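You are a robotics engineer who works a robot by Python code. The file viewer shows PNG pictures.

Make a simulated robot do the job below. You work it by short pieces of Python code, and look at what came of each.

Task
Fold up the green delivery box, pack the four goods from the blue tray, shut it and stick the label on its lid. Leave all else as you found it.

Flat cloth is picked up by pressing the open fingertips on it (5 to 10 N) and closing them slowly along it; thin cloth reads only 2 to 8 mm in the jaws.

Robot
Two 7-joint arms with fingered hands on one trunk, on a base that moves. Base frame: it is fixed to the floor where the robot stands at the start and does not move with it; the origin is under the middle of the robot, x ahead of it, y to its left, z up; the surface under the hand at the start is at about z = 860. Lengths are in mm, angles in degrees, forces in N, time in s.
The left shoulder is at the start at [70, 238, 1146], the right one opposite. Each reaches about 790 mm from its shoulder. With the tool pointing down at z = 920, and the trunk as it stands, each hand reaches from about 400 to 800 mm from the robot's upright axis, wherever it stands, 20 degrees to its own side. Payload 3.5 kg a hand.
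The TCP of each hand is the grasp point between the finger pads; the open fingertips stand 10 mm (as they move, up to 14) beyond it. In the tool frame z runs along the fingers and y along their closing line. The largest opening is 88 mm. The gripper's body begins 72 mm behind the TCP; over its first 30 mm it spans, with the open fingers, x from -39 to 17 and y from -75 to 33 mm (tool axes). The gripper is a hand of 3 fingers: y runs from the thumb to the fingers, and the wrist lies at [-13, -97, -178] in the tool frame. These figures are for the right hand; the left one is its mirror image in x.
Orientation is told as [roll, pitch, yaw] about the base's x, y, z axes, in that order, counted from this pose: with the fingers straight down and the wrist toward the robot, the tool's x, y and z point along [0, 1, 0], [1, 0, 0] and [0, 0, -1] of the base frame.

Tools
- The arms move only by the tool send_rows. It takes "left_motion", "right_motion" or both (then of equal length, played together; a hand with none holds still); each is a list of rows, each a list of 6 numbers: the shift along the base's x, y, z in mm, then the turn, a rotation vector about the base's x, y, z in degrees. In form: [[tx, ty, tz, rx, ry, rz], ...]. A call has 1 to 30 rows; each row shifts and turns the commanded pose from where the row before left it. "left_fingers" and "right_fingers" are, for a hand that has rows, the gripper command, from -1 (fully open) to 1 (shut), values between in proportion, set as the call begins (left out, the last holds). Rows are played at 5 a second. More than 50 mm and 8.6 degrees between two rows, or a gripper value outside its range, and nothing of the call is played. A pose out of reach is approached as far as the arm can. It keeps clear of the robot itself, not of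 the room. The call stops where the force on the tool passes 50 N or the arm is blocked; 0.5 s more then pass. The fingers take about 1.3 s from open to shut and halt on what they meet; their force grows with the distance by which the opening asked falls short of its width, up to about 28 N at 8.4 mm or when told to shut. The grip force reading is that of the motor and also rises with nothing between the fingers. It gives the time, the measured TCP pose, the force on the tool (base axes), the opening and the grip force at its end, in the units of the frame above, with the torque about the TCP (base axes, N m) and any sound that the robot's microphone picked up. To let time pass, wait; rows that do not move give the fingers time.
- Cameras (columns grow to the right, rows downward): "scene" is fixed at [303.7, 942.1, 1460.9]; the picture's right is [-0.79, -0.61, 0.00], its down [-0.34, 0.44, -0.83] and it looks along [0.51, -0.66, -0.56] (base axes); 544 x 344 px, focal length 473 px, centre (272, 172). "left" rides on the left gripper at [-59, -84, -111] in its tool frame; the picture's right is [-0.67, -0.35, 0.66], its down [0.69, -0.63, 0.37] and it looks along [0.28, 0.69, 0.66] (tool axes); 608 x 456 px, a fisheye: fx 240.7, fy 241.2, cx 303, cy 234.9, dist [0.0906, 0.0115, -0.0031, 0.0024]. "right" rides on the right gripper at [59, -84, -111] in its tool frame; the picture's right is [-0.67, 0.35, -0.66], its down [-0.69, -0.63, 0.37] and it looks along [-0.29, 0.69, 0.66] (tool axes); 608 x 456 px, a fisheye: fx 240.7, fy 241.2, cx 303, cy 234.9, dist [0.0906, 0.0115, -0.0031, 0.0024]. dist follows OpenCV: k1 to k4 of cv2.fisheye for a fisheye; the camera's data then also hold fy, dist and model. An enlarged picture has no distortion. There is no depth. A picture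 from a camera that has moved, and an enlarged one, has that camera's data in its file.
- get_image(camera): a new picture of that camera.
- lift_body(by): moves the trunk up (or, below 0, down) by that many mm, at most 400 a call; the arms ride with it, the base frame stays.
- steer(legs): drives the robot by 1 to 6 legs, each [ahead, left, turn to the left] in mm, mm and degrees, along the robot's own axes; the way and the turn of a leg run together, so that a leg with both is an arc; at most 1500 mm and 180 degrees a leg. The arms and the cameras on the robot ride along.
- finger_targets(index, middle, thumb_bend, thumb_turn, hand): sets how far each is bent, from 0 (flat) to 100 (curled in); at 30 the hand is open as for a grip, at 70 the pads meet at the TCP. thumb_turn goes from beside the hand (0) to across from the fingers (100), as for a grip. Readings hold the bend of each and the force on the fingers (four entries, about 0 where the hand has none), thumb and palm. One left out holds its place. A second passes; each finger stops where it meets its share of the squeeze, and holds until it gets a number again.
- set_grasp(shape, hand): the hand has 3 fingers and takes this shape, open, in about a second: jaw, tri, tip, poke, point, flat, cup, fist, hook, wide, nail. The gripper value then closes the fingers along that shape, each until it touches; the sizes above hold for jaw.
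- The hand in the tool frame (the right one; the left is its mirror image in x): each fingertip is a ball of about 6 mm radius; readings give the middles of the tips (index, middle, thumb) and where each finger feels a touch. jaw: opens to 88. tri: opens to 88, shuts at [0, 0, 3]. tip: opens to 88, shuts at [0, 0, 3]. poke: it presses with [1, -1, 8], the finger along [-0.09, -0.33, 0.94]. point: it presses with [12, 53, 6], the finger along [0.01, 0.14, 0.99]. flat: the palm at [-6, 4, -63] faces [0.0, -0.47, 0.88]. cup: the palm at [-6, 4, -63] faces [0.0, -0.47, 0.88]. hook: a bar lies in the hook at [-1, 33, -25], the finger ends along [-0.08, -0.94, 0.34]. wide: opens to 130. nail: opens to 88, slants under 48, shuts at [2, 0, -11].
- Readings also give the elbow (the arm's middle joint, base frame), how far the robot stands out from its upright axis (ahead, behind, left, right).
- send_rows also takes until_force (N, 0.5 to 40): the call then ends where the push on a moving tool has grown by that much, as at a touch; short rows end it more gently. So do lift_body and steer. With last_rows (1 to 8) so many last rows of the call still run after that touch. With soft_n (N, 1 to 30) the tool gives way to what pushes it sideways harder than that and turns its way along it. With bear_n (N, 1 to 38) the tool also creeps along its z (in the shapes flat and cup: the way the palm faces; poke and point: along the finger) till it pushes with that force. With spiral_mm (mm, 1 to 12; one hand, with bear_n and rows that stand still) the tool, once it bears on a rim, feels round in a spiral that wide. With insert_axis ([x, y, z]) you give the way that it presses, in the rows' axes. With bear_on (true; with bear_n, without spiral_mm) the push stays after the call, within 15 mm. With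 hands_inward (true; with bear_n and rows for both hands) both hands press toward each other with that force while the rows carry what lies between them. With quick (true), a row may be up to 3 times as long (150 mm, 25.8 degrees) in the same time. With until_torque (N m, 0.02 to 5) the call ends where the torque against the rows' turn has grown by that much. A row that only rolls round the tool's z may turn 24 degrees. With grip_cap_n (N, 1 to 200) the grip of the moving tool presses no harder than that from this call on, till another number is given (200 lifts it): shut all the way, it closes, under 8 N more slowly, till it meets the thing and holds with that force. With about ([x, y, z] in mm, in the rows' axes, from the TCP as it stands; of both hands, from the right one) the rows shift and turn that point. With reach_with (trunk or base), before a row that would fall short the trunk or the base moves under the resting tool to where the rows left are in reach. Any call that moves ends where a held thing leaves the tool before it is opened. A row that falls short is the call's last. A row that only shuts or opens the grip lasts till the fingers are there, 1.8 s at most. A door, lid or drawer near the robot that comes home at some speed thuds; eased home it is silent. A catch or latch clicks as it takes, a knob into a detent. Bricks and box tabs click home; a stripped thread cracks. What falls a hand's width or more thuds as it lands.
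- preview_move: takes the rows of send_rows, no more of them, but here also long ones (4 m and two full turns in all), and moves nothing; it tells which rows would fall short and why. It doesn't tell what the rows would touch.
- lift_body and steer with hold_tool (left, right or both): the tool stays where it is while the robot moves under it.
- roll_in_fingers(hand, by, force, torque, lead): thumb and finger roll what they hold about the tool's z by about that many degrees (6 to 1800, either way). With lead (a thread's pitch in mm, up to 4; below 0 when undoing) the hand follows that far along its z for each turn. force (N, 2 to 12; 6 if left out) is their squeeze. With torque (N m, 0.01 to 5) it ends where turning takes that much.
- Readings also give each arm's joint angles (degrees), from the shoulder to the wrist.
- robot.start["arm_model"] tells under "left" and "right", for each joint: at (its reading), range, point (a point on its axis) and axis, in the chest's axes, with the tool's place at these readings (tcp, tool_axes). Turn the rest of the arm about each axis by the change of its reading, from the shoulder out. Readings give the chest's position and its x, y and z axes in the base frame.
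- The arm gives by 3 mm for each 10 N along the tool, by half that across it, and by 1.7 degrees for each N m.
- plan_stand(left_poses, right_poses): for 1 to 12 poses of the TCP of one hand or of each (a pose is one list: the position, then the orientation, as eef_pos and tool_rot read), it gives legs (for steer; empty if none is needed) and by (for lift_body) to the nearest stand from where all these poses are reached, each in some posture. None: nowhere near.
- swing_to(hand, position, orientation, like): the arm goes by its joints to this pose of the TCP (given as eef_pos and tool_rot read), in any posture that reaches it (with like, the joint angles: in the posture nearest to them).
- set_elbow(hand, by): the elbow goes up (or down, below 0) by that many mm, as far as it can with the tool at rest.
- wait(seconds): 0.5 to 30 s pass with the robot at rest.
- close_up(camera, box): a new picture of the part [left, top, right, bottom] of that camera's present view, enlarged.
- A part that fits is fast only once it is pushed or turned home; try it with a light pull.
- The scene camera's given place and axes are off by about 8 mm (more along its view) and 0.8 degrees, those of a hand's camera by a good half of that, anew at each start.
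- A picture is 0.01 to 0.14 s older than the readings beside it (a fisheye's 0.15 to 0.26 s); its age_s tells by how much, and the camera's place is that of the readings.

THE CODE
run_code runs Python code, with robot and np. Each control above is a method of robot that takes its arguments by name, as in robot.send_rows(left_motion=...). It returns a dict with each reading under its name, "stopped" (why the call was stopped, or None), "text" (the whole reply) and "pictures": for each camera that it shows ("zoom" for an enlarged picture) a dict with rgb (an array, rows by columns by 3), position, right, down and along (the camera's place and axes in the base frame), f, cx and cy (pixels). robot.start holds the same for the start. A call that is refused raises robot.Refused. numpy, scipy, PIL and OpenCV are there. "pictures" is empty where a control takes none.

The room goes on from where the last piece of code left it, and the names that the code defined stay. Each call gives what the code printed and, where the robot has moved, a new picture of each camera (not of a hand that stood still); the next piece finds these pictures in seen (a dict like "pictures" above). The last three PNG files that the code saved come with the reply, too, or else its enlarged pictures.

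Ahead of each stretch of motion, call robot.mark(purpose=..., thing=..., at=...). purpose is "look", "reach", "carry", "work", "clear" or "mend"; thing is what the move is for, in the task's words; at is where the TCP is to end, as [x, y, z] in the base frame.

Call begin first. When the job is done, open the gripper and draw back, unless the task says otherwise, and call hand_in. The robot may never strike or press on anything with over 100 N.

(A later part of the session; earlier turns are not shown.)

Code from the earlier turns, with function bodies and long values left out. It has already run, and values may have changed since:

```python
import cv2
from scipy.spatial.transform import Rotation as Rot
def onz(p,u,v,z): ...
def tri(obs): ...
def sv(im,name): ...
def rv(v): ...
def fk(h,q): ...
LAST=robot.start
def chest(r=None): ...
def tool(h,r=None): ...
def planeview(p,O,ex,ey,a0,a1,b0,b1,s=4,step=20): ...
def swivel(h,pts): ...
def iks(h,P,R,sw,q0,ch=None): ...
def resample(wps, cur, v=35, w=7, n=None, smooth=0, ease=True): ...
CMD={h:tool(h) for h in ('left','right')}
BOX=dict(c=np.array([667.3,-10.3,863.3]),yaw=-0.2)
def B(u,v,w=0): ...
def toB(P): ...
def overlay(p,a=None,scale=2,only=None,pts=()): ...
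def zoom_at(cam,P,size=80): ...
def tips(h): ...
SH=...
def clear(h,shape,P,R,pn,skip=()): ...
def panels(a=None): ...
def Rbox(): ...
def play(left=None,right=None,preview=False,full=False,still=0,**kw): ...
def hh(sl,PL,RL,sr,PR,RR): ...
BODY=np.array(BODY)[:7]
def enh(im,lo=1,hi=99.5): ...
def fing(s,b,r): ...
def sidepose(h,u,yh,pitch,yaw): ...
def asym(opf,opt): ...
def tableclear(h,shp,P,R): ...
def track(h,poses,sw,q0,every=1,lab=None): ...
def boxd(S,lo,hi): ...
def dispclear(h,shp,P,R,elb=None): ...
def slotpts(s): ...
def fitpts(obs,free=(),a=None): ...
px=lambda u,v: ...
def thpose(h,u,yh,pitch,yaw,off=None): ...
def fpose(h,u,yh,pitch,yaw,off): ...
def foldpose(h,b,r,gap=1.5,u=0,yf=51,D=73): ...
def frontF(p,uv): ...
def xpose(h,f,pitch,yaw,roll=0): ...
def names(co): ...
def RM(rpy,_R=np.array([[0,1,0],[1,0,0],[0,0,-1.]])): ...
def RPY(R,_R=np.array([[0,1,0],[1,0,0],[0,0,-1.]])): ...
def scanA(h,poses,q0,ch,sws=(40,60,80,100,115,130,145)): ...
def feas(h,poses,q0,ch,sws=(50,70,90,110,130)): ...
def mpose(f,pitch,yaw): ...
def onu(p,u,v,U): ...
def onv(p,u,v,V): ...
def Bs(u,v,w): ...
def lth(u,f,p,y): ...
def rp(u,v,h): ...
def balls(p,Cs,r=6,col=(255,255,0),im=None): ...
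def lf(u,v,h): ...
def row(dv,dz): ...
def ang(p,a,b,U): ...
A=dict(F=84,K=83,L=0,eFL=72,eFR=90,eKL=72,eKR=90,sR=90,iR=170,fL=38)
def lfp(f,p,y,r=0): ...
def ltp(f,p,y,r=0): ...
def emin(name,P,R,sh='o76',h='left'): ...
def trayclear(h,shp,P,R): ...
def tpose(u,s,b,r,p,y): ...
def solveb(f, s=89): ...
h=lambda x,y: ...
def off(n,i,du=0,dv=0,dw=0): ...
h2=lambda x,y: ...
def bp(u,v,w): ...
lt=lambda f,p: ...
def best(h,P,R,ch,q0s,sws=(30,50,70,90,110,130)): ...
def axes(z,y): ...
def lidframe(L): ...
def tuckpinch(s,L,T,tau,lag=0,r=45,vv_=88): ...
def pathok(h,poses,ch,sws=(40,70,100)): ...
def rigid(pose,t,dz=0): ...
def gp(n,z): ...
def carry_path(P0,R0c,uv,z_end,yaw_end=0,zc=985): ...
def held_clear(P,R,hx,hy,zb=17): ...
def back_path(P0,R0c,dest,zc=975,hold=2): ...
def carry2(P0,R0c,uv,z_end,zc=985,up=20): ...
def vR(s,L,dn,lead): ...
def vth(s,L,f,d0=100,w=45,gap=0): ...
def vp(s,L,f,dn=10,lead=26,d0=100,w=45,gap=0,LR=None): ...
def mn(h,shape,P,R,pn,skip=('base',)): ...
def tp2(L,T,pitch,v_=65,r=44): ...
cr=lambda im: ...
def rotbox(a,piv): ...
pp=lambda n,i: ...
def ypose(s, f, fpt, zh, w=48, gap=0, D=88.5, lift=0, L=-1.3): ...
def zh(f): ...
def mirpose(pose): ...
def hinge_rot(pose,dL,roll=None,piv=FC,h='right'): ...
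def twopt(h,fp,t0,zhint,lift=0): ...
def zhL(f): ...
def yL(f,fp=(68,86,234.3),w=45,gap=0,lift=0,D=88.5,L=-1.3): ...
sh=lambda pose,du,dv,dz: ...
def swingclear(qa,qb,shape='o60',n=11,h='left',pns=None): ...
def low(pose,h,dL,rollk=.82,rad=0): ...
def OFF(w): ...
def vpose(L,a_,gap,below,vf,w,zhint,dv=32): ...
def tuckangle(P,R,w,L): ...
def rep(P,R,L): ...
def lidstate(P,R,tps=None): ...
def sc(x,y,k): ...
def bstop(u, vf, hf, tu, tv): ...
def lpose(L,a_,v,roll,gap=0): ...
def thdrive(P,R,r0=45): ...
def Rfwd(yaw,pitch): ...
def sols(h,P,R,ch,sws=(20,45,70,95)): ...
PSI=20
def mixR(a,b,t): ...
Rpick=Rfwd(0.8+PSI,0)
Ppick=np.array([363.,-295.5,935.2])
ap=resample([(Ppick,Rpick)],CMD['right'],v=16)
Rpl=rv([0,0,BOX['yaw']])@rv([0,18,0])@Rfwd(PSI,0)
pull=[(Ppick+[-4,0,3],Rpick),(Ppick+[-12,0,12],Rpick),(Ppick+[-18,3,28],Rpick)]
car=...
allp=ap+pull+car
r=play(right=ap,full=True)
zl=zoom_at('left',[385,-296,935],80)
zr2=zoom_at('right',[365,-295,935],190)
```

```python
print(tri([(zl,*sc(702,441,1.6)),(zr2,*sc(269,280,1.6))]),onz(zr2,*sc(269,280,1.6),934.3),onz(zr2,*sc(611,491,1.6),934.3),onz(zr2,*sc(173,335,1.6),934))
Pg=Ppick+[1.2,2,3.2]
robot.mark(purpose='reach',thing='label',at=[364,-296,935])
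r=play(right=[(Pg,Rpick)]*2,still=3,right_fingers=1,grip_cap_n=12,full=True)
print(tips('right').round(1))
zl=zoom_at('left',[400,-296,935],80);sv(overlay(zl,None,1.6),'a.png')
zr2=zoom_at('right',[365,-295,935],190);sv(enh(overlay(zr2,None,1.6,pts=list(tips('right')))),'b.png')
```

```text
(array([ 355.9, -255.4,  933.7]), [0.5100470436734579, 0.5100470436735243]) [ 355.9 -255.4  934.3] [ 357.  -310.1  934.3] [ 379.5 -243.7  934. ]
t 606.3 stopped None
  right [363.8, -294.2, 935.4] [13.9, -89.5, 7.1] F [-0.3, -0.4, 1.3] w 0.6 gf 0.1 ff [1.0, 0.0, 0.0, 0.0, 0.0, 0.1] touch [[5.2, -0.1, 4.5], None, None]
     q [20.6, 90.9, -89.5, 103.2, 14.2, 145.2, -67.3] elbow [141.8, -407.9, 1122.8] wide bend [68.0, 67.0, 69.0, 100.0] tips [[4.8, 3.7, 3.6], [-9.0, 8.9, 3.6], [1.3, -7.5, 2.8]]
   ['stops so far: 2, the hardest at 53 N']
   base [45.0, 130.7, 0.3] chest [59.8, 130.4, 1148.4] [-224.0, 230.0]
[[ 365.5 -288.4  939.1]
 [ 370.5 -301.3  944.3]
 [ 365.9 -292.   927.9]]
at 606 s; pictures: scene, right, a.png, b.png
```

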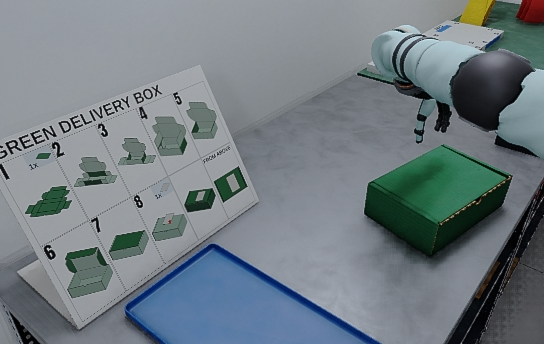

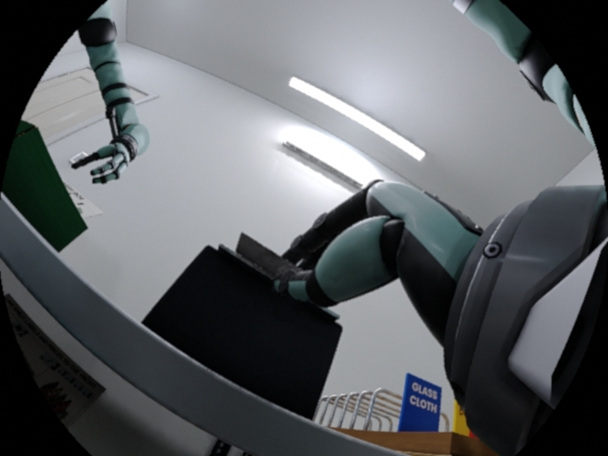

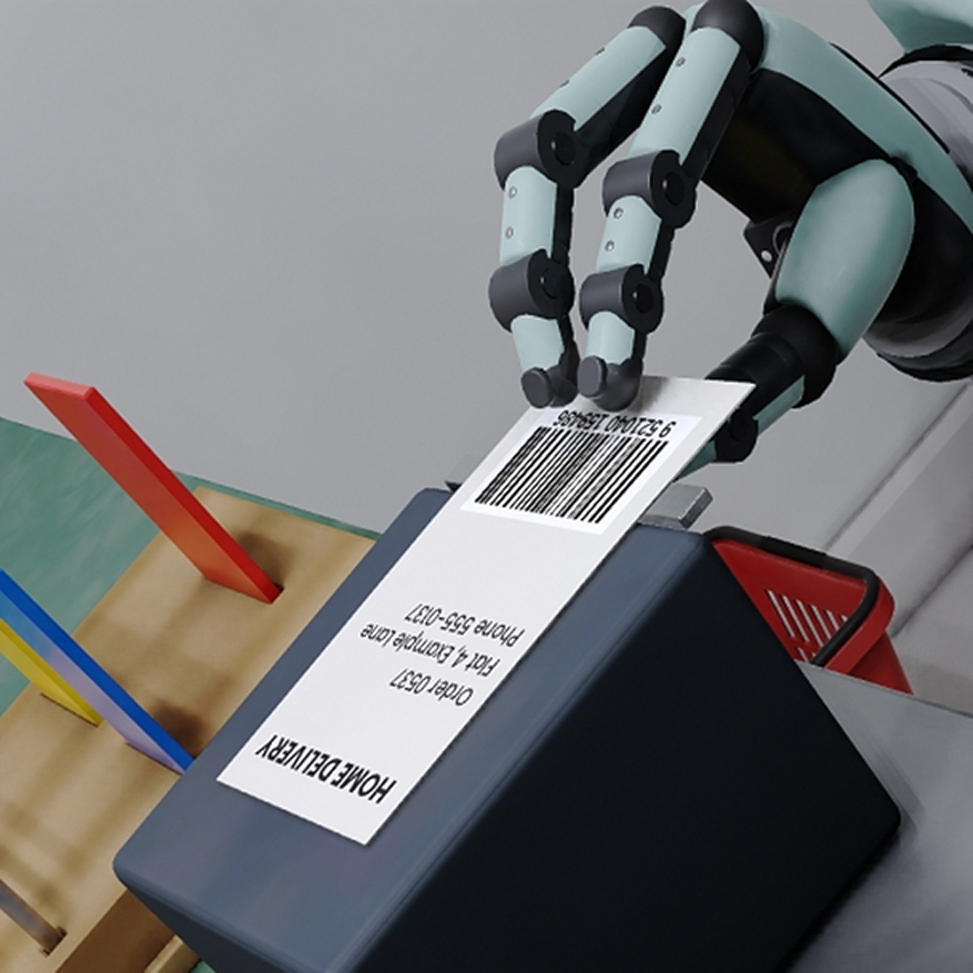

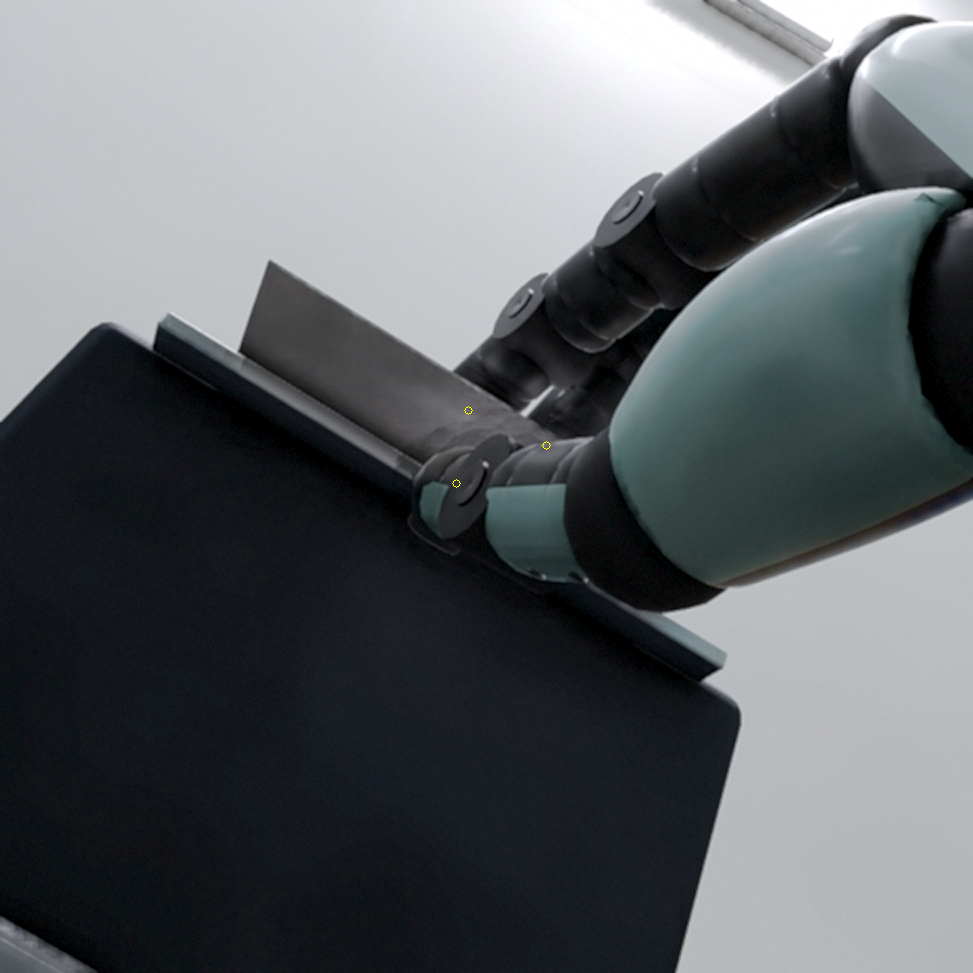

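```python
r=play(right=[(Pg,Rpick)],still=4,right_fingers=1,full=True)
print(tips('right').round(1))
zl=zoom_at('left',[400,-296,935],80);sv(overlay(zl,None,1.6),'a.png')
zr2=zoom_at('right',[365,-295,935],190);sv(enh(overlay(zr2,None,1.6,pts=list(tips('right')))),'b.png')
```

```text
t 607.4 stopped None
  right [364.1, -294.6, 935.3] [20.5, -89.3, 0.5] F [0.7, -1.8, 0.7] w 0.4 gf 11.9 ff [9.6, 1.9, 0.0, 0.0, 9.9, 0.0] touch [[7.4, 0.0, 3.8], [-10.2, -0.2, 3.3], [0.7, 0.1, 1.6]]
     q [20.6, 90.9, -89.5, 103.2, 14.3, 145.2, -67.2] elbow [143.9, -409.1, 1122.2] wide bend [70.0, 71.0, 70.0, 100.0] tips [[6.6, 3.1, 3.8], [-10.4, 4.8, 2.3], [1.1, -4.0, 2.3]]
   ['stops so far: 2, the hardest at 53 N']
   base [45.0, 130.7, 0.3] chest [60.1, 130.2, 1148.4] [-224.0, 230.0]
[[ 365.3 -287.1  938.4]
 [ 370.  -303.5  940. ]
 [ 365.8 -292.7  931.3]]
at 607 s; pictures: scene, right, a.png, b.png
```

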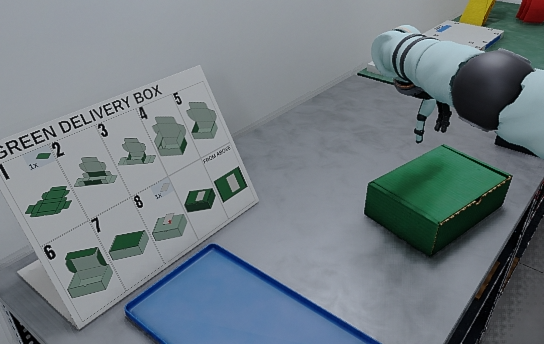

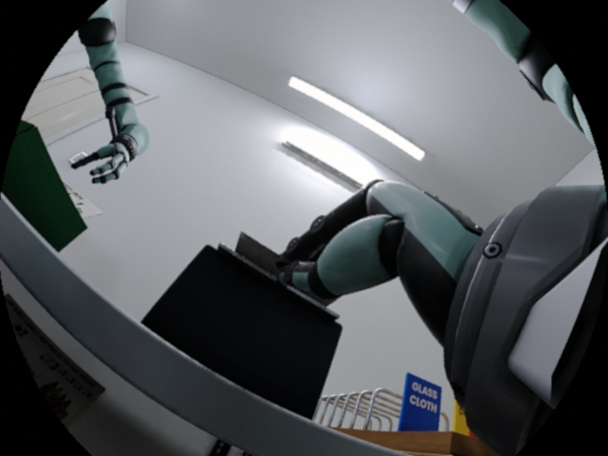

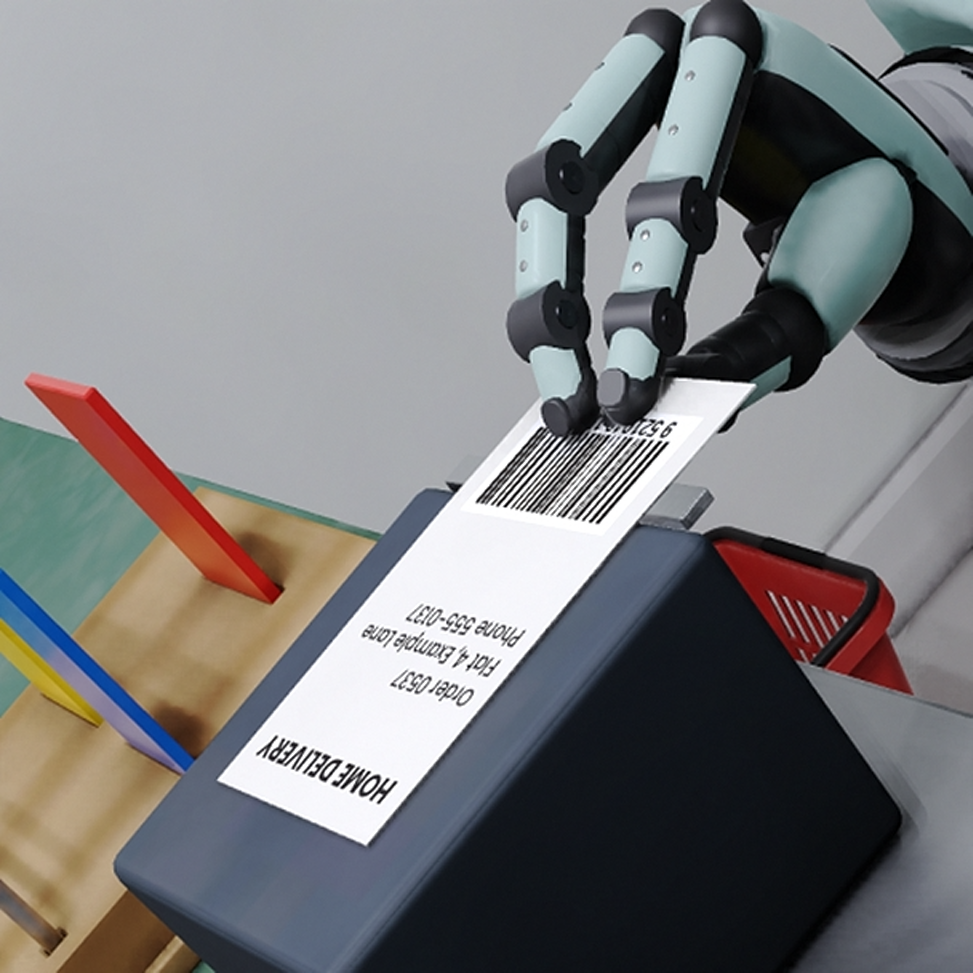

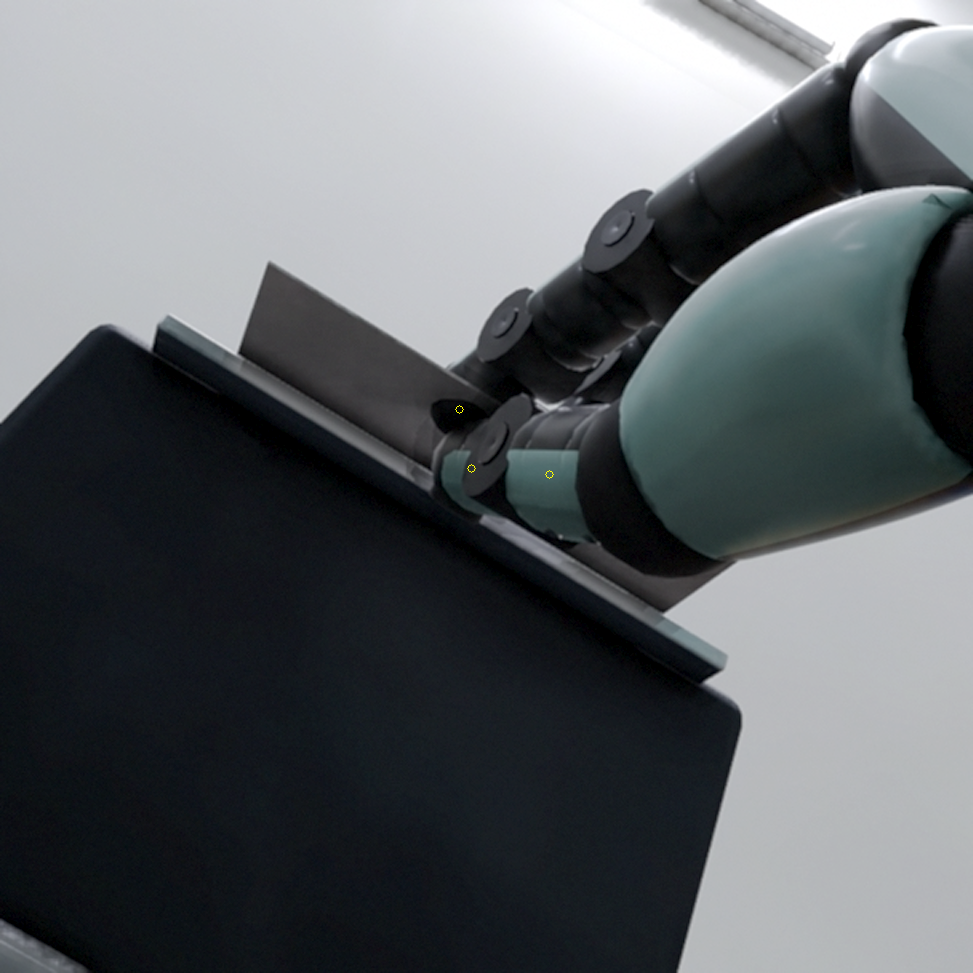

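```python
pull=[(Pg+d,Rpick) for d in ([-3,0,1.5],[-7,0,4],[-11,0,7],[-14,0,11],[-16,1,15],[-17,2,20],[-17,3,25])]
robot.mark(purpose='carry',thing='label',at=pull[-1][0].round().tolist())
r=play(right=pull,until_force=9,full=True)
zl=zoom_at('left',[400,-296,945],90);sv(overlay(zl,None,1.6),'a.png')
zr2=zoom_at('right',[385,-295,955],220);sv(enh(overlay(zr2,None,1.6)),'b.png')
```

```text
t 609.2 stopped None
  right [346.2, -291.9, 960.6] [15.2, -89.4, 5.6] F [-0.6, -0.2, 0.0] w 0.4 gf 12.1 ff [8.1, 3.1, 0.0, 0.1, 11.2, 0.1] touch [[5.5, -1.0, 2.6], [-11.3, 1.0, 2.1], [1.2, -0.9, 3.1]]
     q [17.3, 96.1, -87.7, 109.6, 11.5, 146.6, -69.9] elbow [133.1, -408.9, 1148.6] wide bend [70.0, 70.0, 70.0, 100.0] tips [[7.9, 2.0, 2.5], [-10.2, 4.5, 3.3], [0.2, -5.9, 3.2]]
   ['stops so far: 2, the hardest at 53 N']
   base [45.0, 130.7, 0.3] chest [59.8, 130.5, 1148.4] [-224.0, 230.0]
at 609 s; pictures: scene, right, a.png, b.png
```

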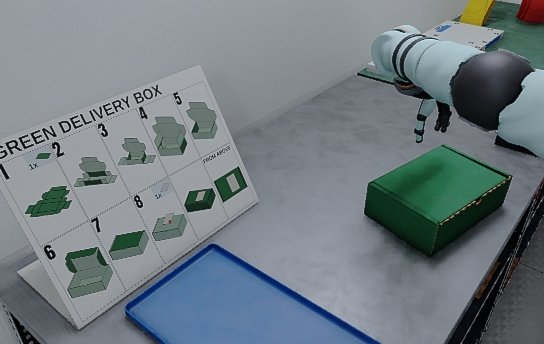

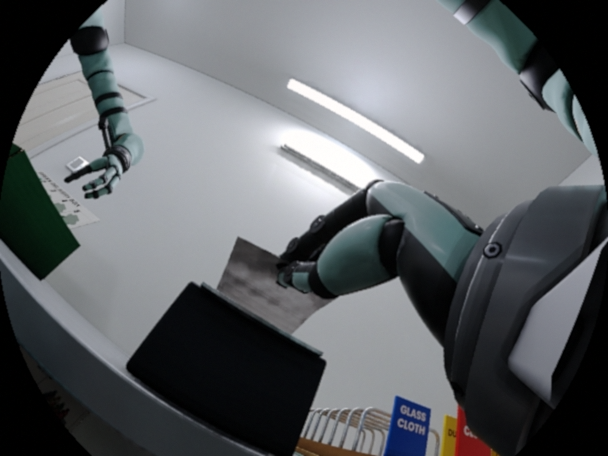

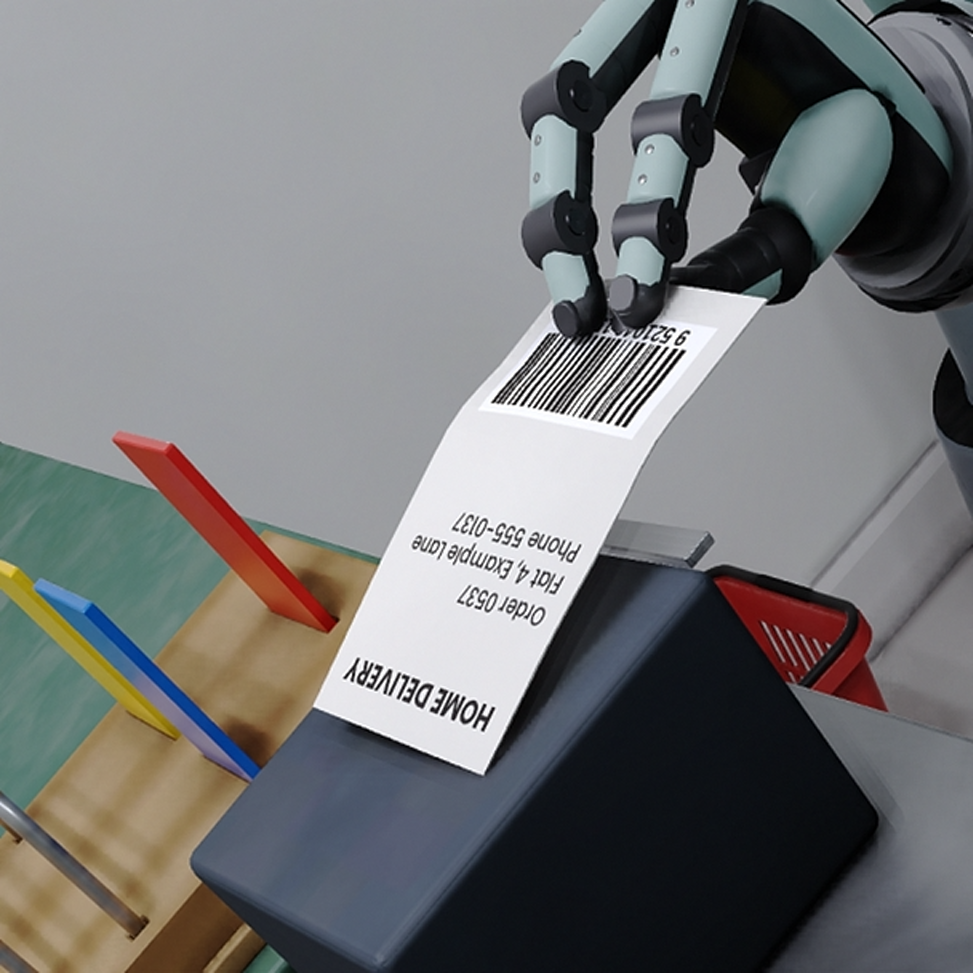

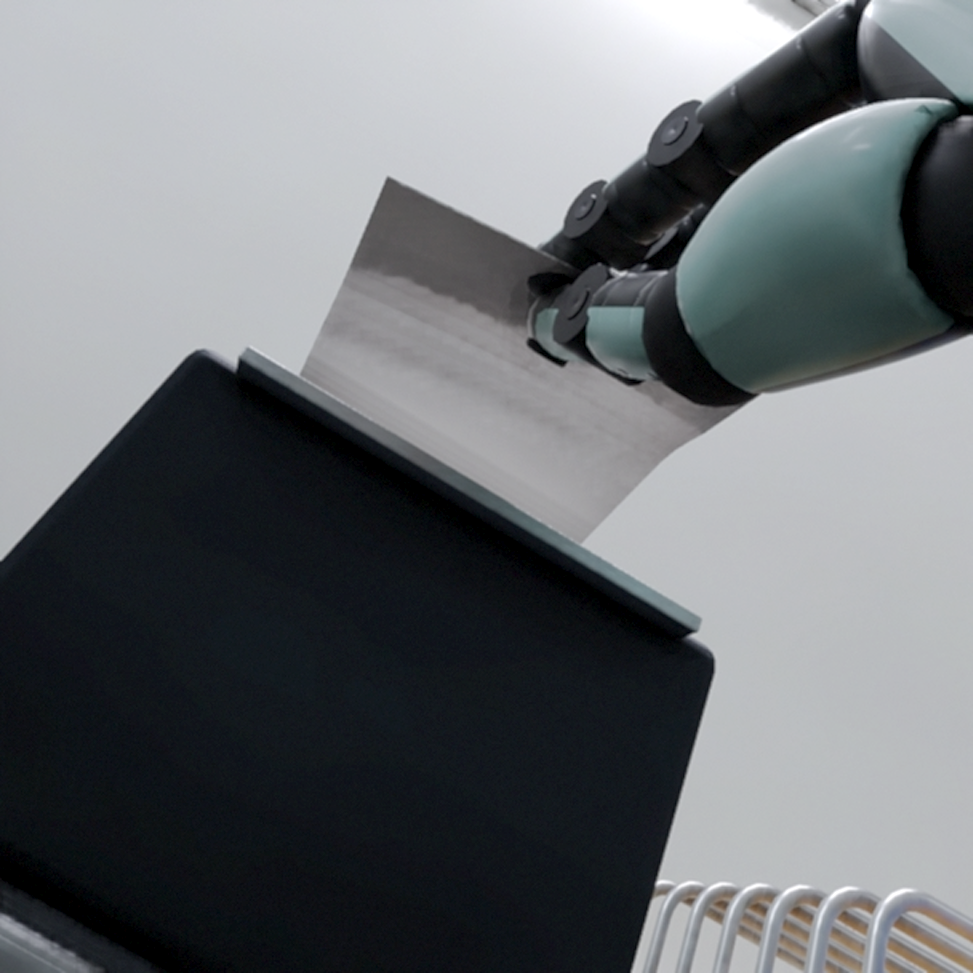

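```python
def Rlab(yaw,pitch): return rv([0,0,yaw])@rv([0,pitch,0])@Rfwd(PSI,0)
w1=[(np.array([348,-280,1000.]),Rlab(0.3,0)),(np.array([380,-190,1015.]),Rlab(-4,2)),(np.array([420,-70,1015.]),Rlab(-9,5))]
c1=resample(w1,CMD['right'],v=30,smooth=1)
print(len(c1))
robot.mark(purpose='carry',thing='label',at=B(-43,-20,105).round().tolist())
r=play(right=c1,full=True)
P,R=tool('right')
zl=zoom_at('left',P+[50,0,-15],170);sv(overlay(zl,None,1.6),'a.png')
zr2=zoom_at('right',P+[50,0,-15],240);sv(enh(overlay(zr2,None,1.6)),'b.png')
zs=zoom_at('scene',P+[50,0,-15],120);sv(overlay(zs,None,2),'c.png')
```

```text
10
t 611.7 stopped None
  right [418.6, -69.2, 1012.2] [18.5, -84.5, -7.5] F [0.8, -0.5, 0.7] w 0.4 gf 12.3 ff [8.2, 3.6, 0.0, 0.1, 10.8, 0.0] touch [[6.6, -1.3, 2.6], [-9.9, 0.9, 1.9], [0.8, -0.4, 2.9]]
     q [34.1, 73.3, -83.5, 142.5, 53.4, 108.8, -101.0] elbow [207.0, -372.9, 1045.9] wide bend [70.0, 70.0, 70.0, 100.0] tips [[7.9, 2.0, 2.5], [-9.2, 4.7, 3.2], [1.5, -4.4, 2.0]]
   ['stops so far: 2, the hardest at 53 N']
   base [45.0, 130.7, 0.3] chest [61.8, 130.6, 1144.9] [-224.0, 230.0]
at 612 s; pictures: scene, right, a.png, b.png, c.png
```

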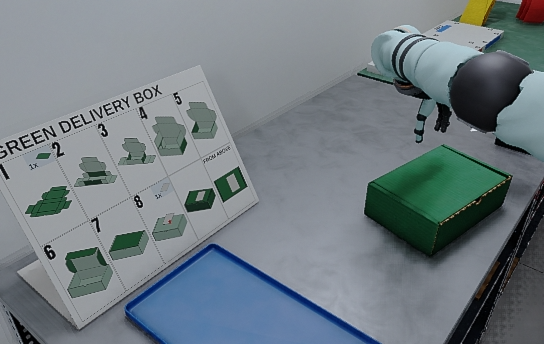

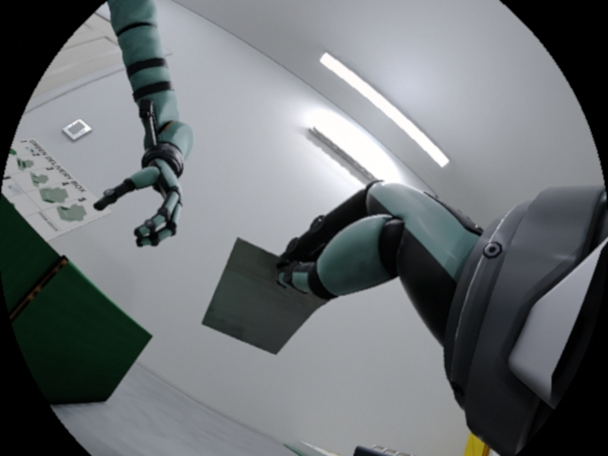

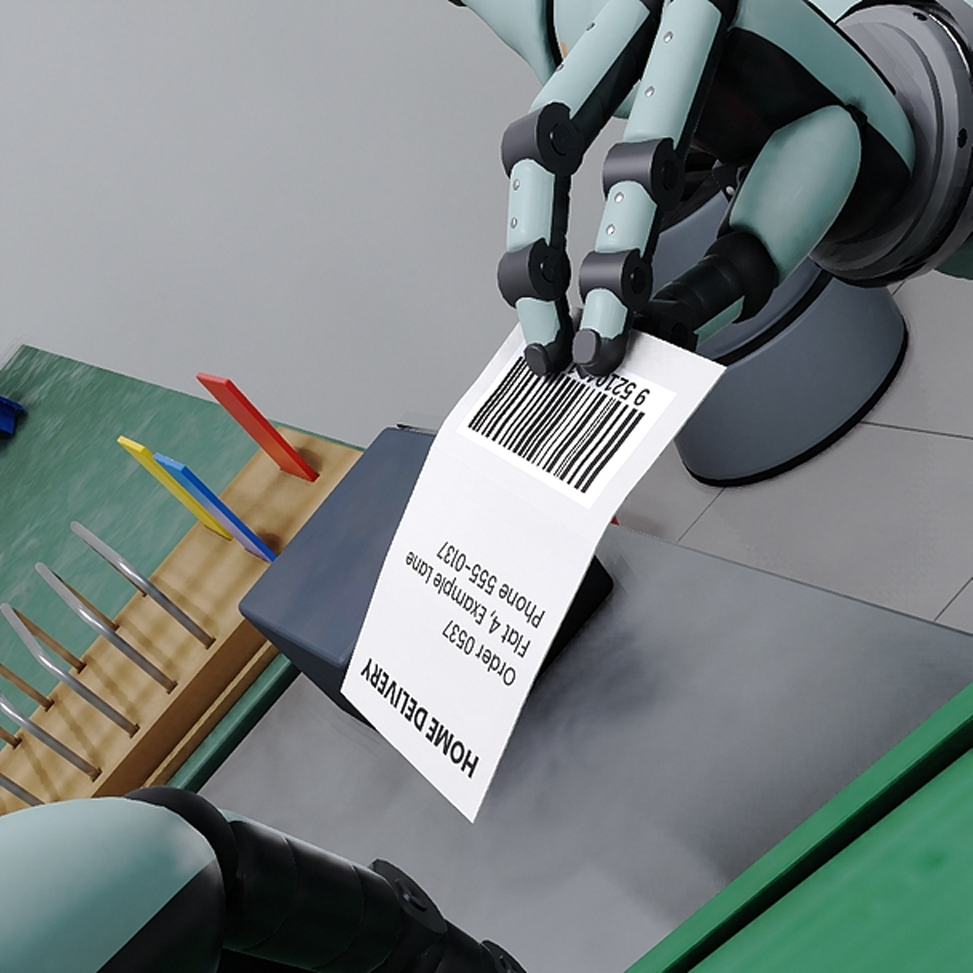

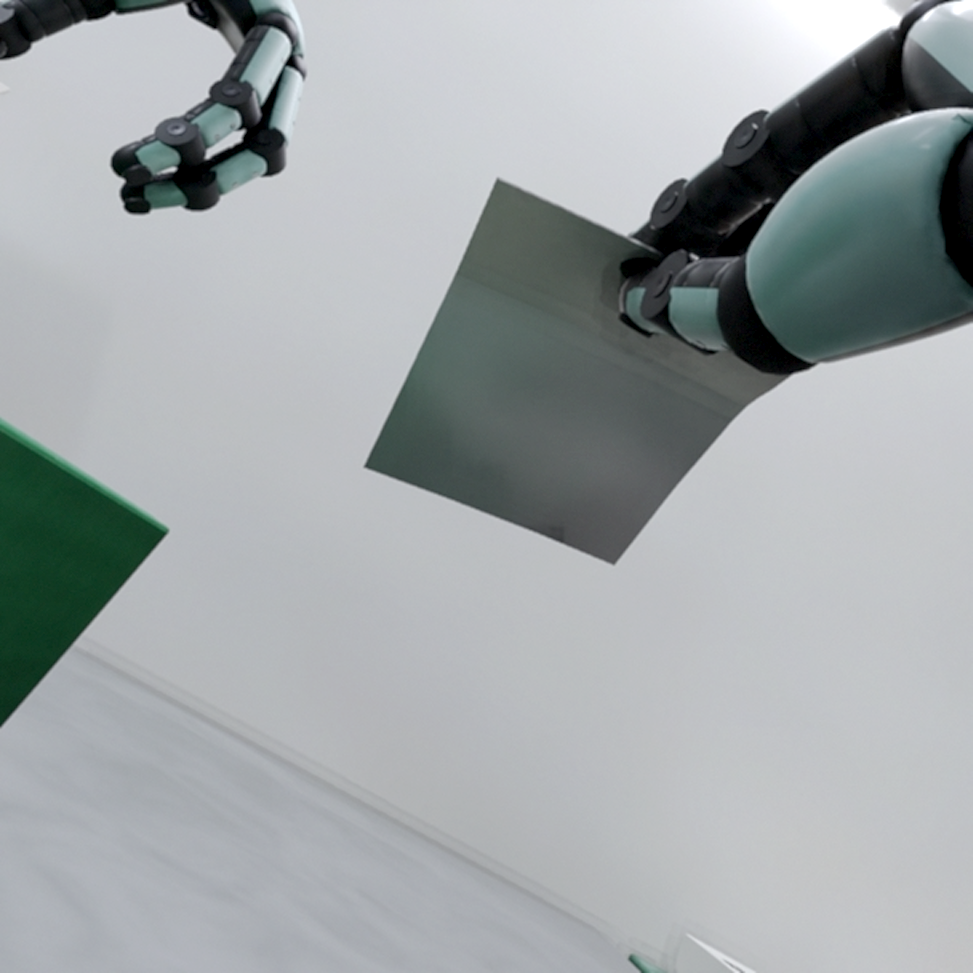

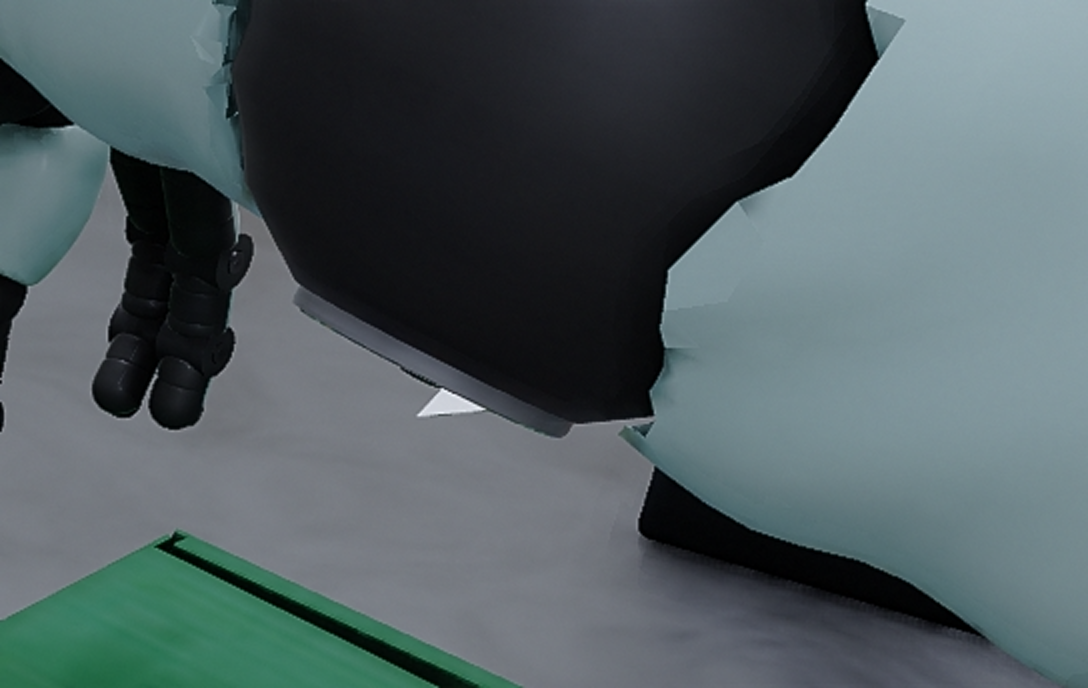

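```python
P,R=tool('right')
nl,e1=tri([(zl,*sc(727,367,1.6)),(zr2,*sc(498,179,1.6))])
fl,e2=tri([(zl,*sc(473,822,1.6)),(zr2,*sc(365,466,1.6))])
fr,e3=tri([(zl,*sc(341,691,1.6)),(zr2,*sc(614,564,1.6))])
print(nl.round(1),fl.round(1),fr.round(1),e1,e2,e3,np.linalg.norm(fl-fr),np.linalg.norm(fl-nl))
print('3cam',tri([(zl,*sc(473,822,1.6)),(zr2,*sc(365,466,1.6)),(zs,*sc(417,416,2))]))
R0lab=R@Rfwd(PSI,0).T   # label frame that rides with the hand
LC=np.array([R0lab.T@(x-P) for x in (nl,fl,fr)]);print(LC.round(1))
print('yaw from side',np.degrees(np.arctan2((LC[1]-LC[0])[1],(LC[1]-LC[0])[0])),'yaw from end',-np.degrees(np.arctan2((LC[1]-LC[2])[0],(LC[1]-LC[2])[1])),'roll',np.degrees(np.arctan2((LC[1]-LC[2])[2],76)))
print('box corner',[tri([(zs,*sc(178,531,2)),(zr2,*sc(168,531,1.6))])],B(81,-124,77))
zs2=zoom_at('scene',B(0,0,70),190);zl2=zoom_at('left',B(0,0,75),330)
sv(overlay(zl2,A,1.6,only=('F','L','sL','sR','K')),'a.png');sv(overlay(zs2,A,2,only=('F','L','sL','K')),'b.png')
zr3=zoom_at('right',B(-60,-100,50),200);sv(enh(overlay(zr3,A,1.6,only=('F','sR'))),'c.png')
```

```text
[ 416.3  -28.6 1007.4] [521.4 -43.8 970.5] [ 514.4 -118.3  982.1] [0.4152993283910703, 0.41529932839116734] [0.3763044318123502, 0.3763044318122662] [0.6541234875316013, 0.6541234875317021] 75.71098795531056 112.41412592568095
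3cam (array([521.9, -43.7, 970.6]), [0.5361109360795687, 0.4409730843601904, 0.43824794797287664])
[[ -8.1  39.7  -5.5]
 [101.1  41.3 -32. ]
 [104.8 -33.4 -20.2]]
yaw from side 0.809861096791876 yaw from end 2.7768801934862264 roll -8.79883709711589
box corner [(array([562.6, -11.9, 937.9]), [0.3207920118635321, 0.3207920118635869])] [565.2 -13.8 940.3]
at 612 s; pictures: a.png, b.png, c.png
```

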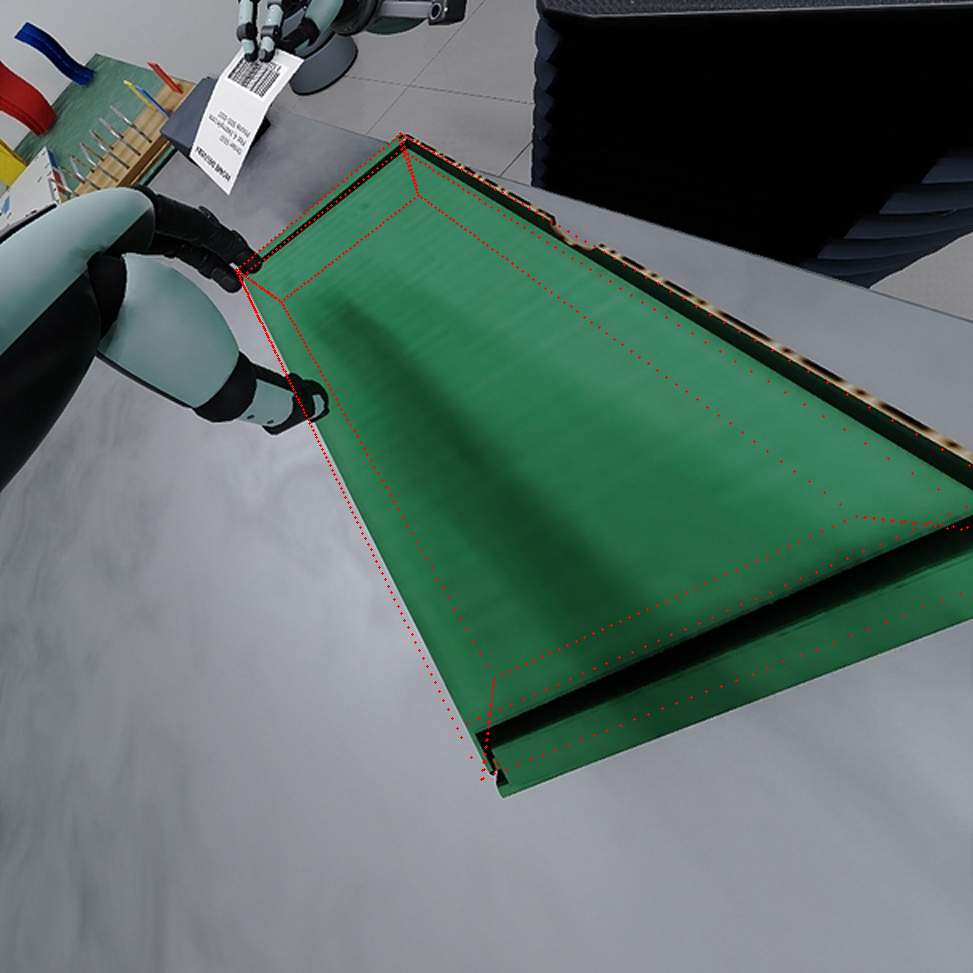

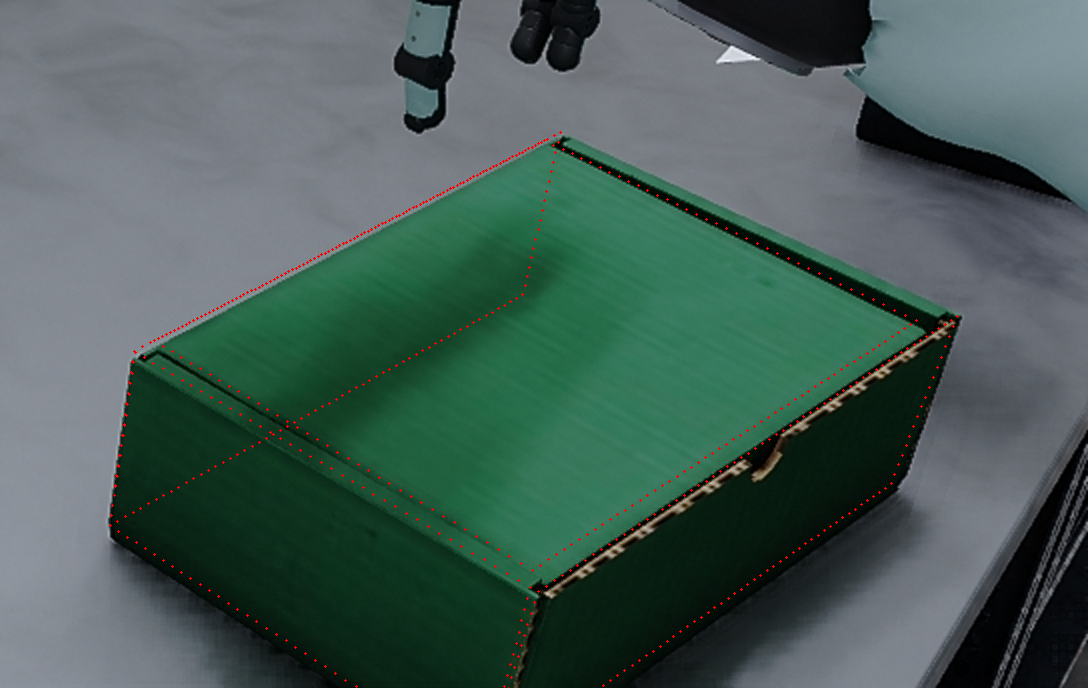

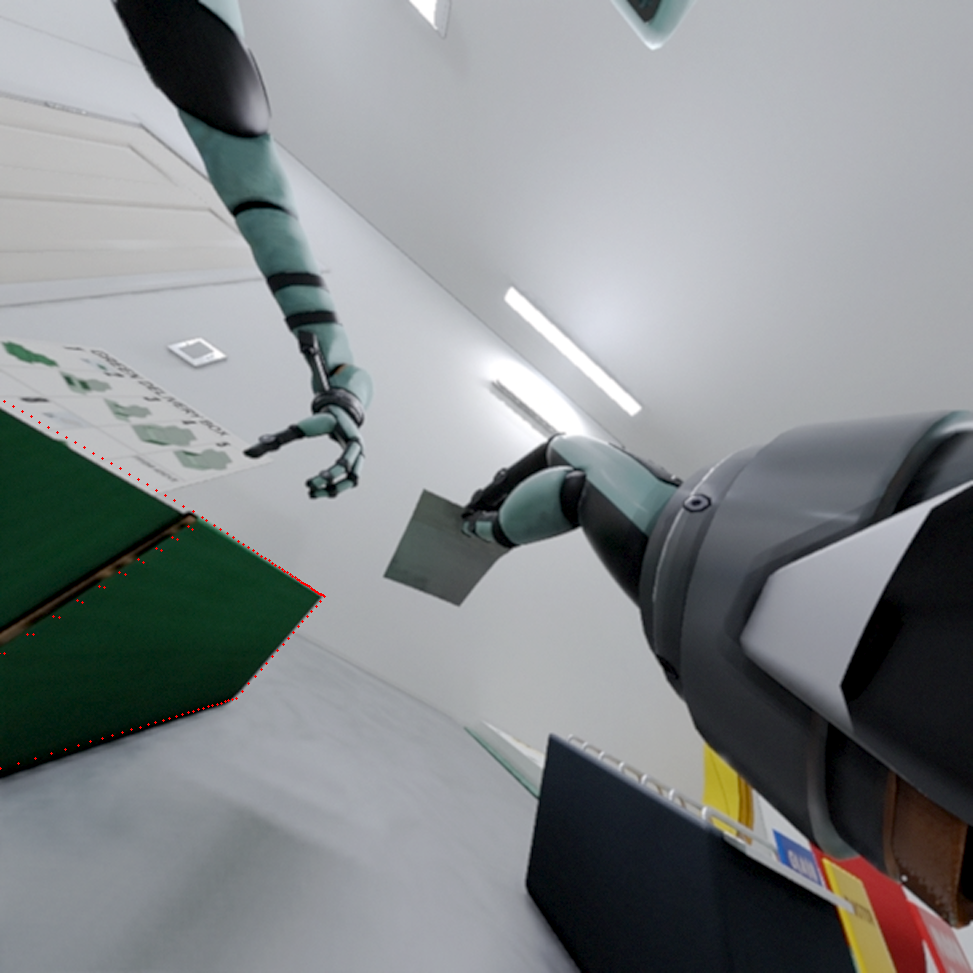

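```python
obs=[(zs2,bp(81,124,75),sc(133,358,2)),(zs2,bp(81,-124,75),sc(568,137,2)),(zs2,bp(-81,-124,75),sc(960,317,2)),(zs2,bp(-81,124,75),sc(538,598,2)),
     (zl2,bp(81,124,75),sc(503,797,1.6)),(zl2,bp(-81,-124,75),sc(405,135,1.6)),(zr3,bp(-81,-124,75),sc(195,515,1.6)),(zr3,bp(81,-124,75),sc(324,596,1.6)),(zr3,bp(81,-124,-3),sc(233,700,1.6))]
fitpts(obs)
for o in ([obs[0],obs[4]],[obs[1],obs[7]],[obs[2],obs[5],obs[6]]): print(toB(tri([(p,*uv) for p,f,uv in o])[0]).round(1))
Hm=cv2.getPerspectiveTransform(np.float32([(642,145),(860,12),(936,187),(725,327)]),np.float32([(81,124),(81,-124),(-81,-124),(-81,124)]))
lb=cv2.perspectiveTransform(np.float32([[(749,113),(815,71),(871,198),(806,240)]]),Hm)[0];print(lb.round(1),lb.mean(0))
print({k:np.round(v,0).tolist() for k,v in SH['o0'].items() if k=='th'})
print(np.round(BODY).tolist())
pv=planeview(zl2,B(0,0,75),-Rbox()[:,1],-Rbox()[:,0],-135,135,-95,95,s=3);sv(pv,'a.png')
pv=planeview(zs2,B(0,0,75),-Rbox()[:,1],-Rbox()[:,0],-135,135,-95,95,s=3);sv(pv,'b.png')
```

```text
pose [512.69, 128.87, -13.31] res [-0.1, 1.1, -2.9, -0.2, -0.2, 1.3, 0.1, 1.5, -1.0, -0.3, -1.2, -1.5, 0.3, -0.3, -1.5, -0.5, -3.3, 1.8]
[ 80.6 124.1  75.9]
[  79.9 -126.3   75. ]
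[ -80.6 -123.1   75. ]
[[ 57.6  18.6]
 [ 58.5 -58. ]
 [-57.9 -58.1]
 [-57.5  18.4]] [  0.2 -19.8]
{'th': [[0.0, -26.0, -74.0, 12.0], [0.0, -25.0, -69.0, 14.0], [0.0, -24.0, -63.0, 15.0], [0.0, -23.0, -58.0, 15.0], [0.0, -23.0, -53.0, 15.0], [0.0, -22.0, -47.0, 13.0], [0.0, -21.0, -42.0, 11.0], [0.0, -20.0, -36.0, 9.0], [0.0, -18.0, -31.0, 9.0], [0.0, -17.0, -25.0, 8.0], [0.0, -15.0, -20.0, 8.0], [0.0, -13.0, -14.0, 7.0], [0.0, -12.0, -9.0, 7.0], [0.0, -10.0, -5.0, 7.0], [0.0, -8.0, -1.0, 6.0], [0.0, -6.0, 3.0, 6.0]]}
[[-13.0, -97.0, -178.0, 38.0], [-13.0, -78.0, -153.0, 38.0], [-13.0, -60.0, -128.0, 36.0], [-13.0, -45.0, -108.0, 34.0], [59.0, -84.0, -111.0, 13.0], [65.0, -100.0, -127.0, 15.0], [35.0, -68.0, -112.0, 7.0]]
at 612 s; pictures: a.png, b.png
```

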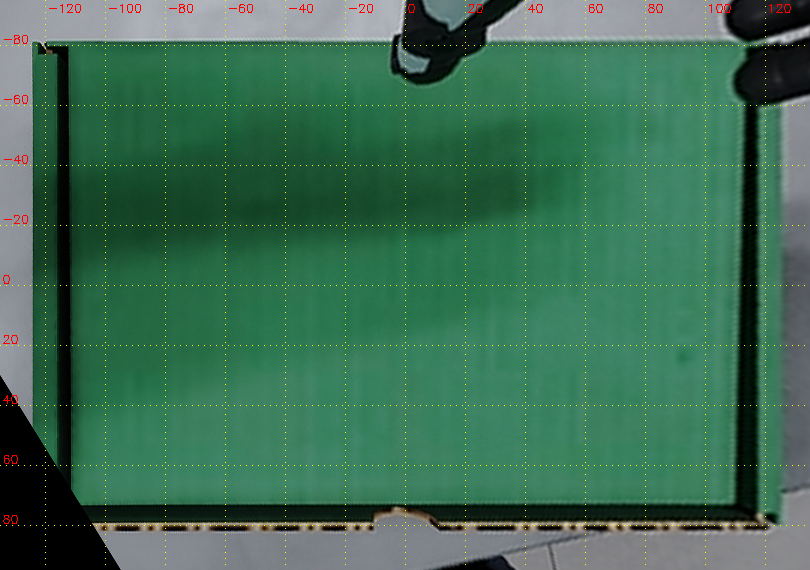

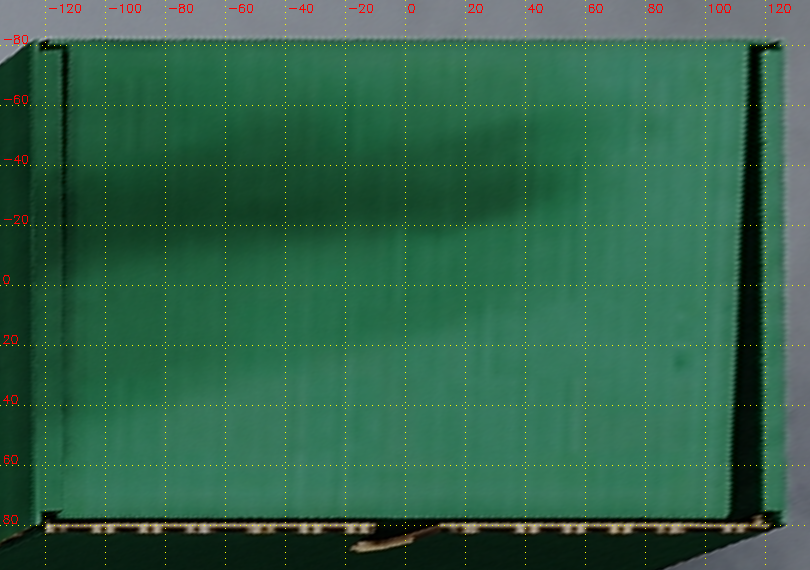

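```python
pn=panels(A);ub=Rbox()
P,R=tool('right')
ey=(fl-fr)/np.linalg.norm(fl-fr);ex=R0lab[:,0]-ey*(R0lab[:,0]@ey);ex/=np.linalg.norm(ex);Rl=np.c_[ex,ey,np.cross(ex,ey)]
RT=Rl.T@R          # tool in the label's frame
FE=Rl.T@((fl+fr)/2-P);print('far edge',FE.round(1),'near left',(Rl.T@(nl-P)).round(1))
def rpose(th,hfar=None,u=None,h=None):
    Rl_=ub@rv([0,th,0]);P_=B(57.5,-19.8,hfar if hfar is not None else 76)-Rl_@FE
    if u is not None: b=toB(P_);P_=B(u,b[1],h)
    return P_,Rl_@RT
Ph,Rh=rpose(10,87);print(toB(Ph).round(1),RPY(Rh))
w2=[(Ph+ub@[-3,-70,16],mixR(CMD['right'][1],Rh,.75)),(Ph+ub@[0,-12,6],Rh),(Ph,Rh)]
c2=resample(w2,CMD['right'],v=28,smooth=1)
for P_,R_ in c2+[rpose(14,None,-43,109)]:
    Rl_=R_@RT.T;print(toB(P_).round(),'far',toB(P_+Rl_@(FE+[0,38,0])).round(),mn('right','o0',P_,R_,pn,skip=('base',)) if 0 else {k:v for k,v in clear('right','o0',P_,R_,pn).items() if k in('th',)},hh('o60',*tool('left'),'o0',P_,R_))
r=play(right=c2+[rpose(14,None,-43,109)],preview=True)
for x in sols('right',*rpose(14,None,-43,109),chest(),sws=(45,70,95)): print(x)
```

```text
far edge [103.2   3.  -25.2] near left [-6.2 40.4  0.7]
[-39.8 -22.8 129.7] [ 59.9 -76.9 -56.7]
[ -44. -198.  151.] far [  51. -150.  110.] {'th': ('sR', 93)} 149
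[ -44. -173.  150.] far [  52. -127.  109.] {'th': ('F', 74)} 129
[ -43. -145.  148.] far [  52. -100.  107.] {'th': ('F', 53)} 109
[ -43. -118.  147.] far [ 53. -74. 105.] {'th': ('F', 41)} 92
[-42. -90. 145.] far [ 54. -47. 102.] {'th': ('F', 38)} 80
[-41. -63. 141.] far [ 56. -21.  98.] {'th': ('F', 34)} 73
[-40. -39. 135.] far [57.  2. 93.] {'th': ('F', 29)} 71
[-40. -23. 130.] far [58. 18. 87.] {'th': ('F', 24)} 74
[-43. -23. 109.] far [51. 18. 60.] {'th': ('F', 9)} 82
9 rows: every row is in reach
right fingertips at the last pose, as now bent (base frame): [[468.0, 123.0, 973.0], [470.0, 107.0, 973.0], [466.0, 119.0, 965.0]]
(42, [35, 22, -74, 116, 60, 108, -121], 28, [255, -174, 885])
(45, [37, 22, -76, 116, -47, -112, 130], 28, [267, -175, 892])
(45, [38, 22, -76, 116, 60, 113, -123], 28, [267, -175, 893])
(70, [58, 24, -93, 116, -8, -151, 162], 10, [348, -161, 960])
(67, [55, 24, -91, 116, 50, 145, -140], 19, [339, -165, 951])
(75, [62, 24, -97, 116, 38, 164, -154], 0, [361, -154, 975])
(74, [61, 24, -96, 116, 4, -161, 172], 0, [358, -155, 972])
at 612 s; pictures: scene
```

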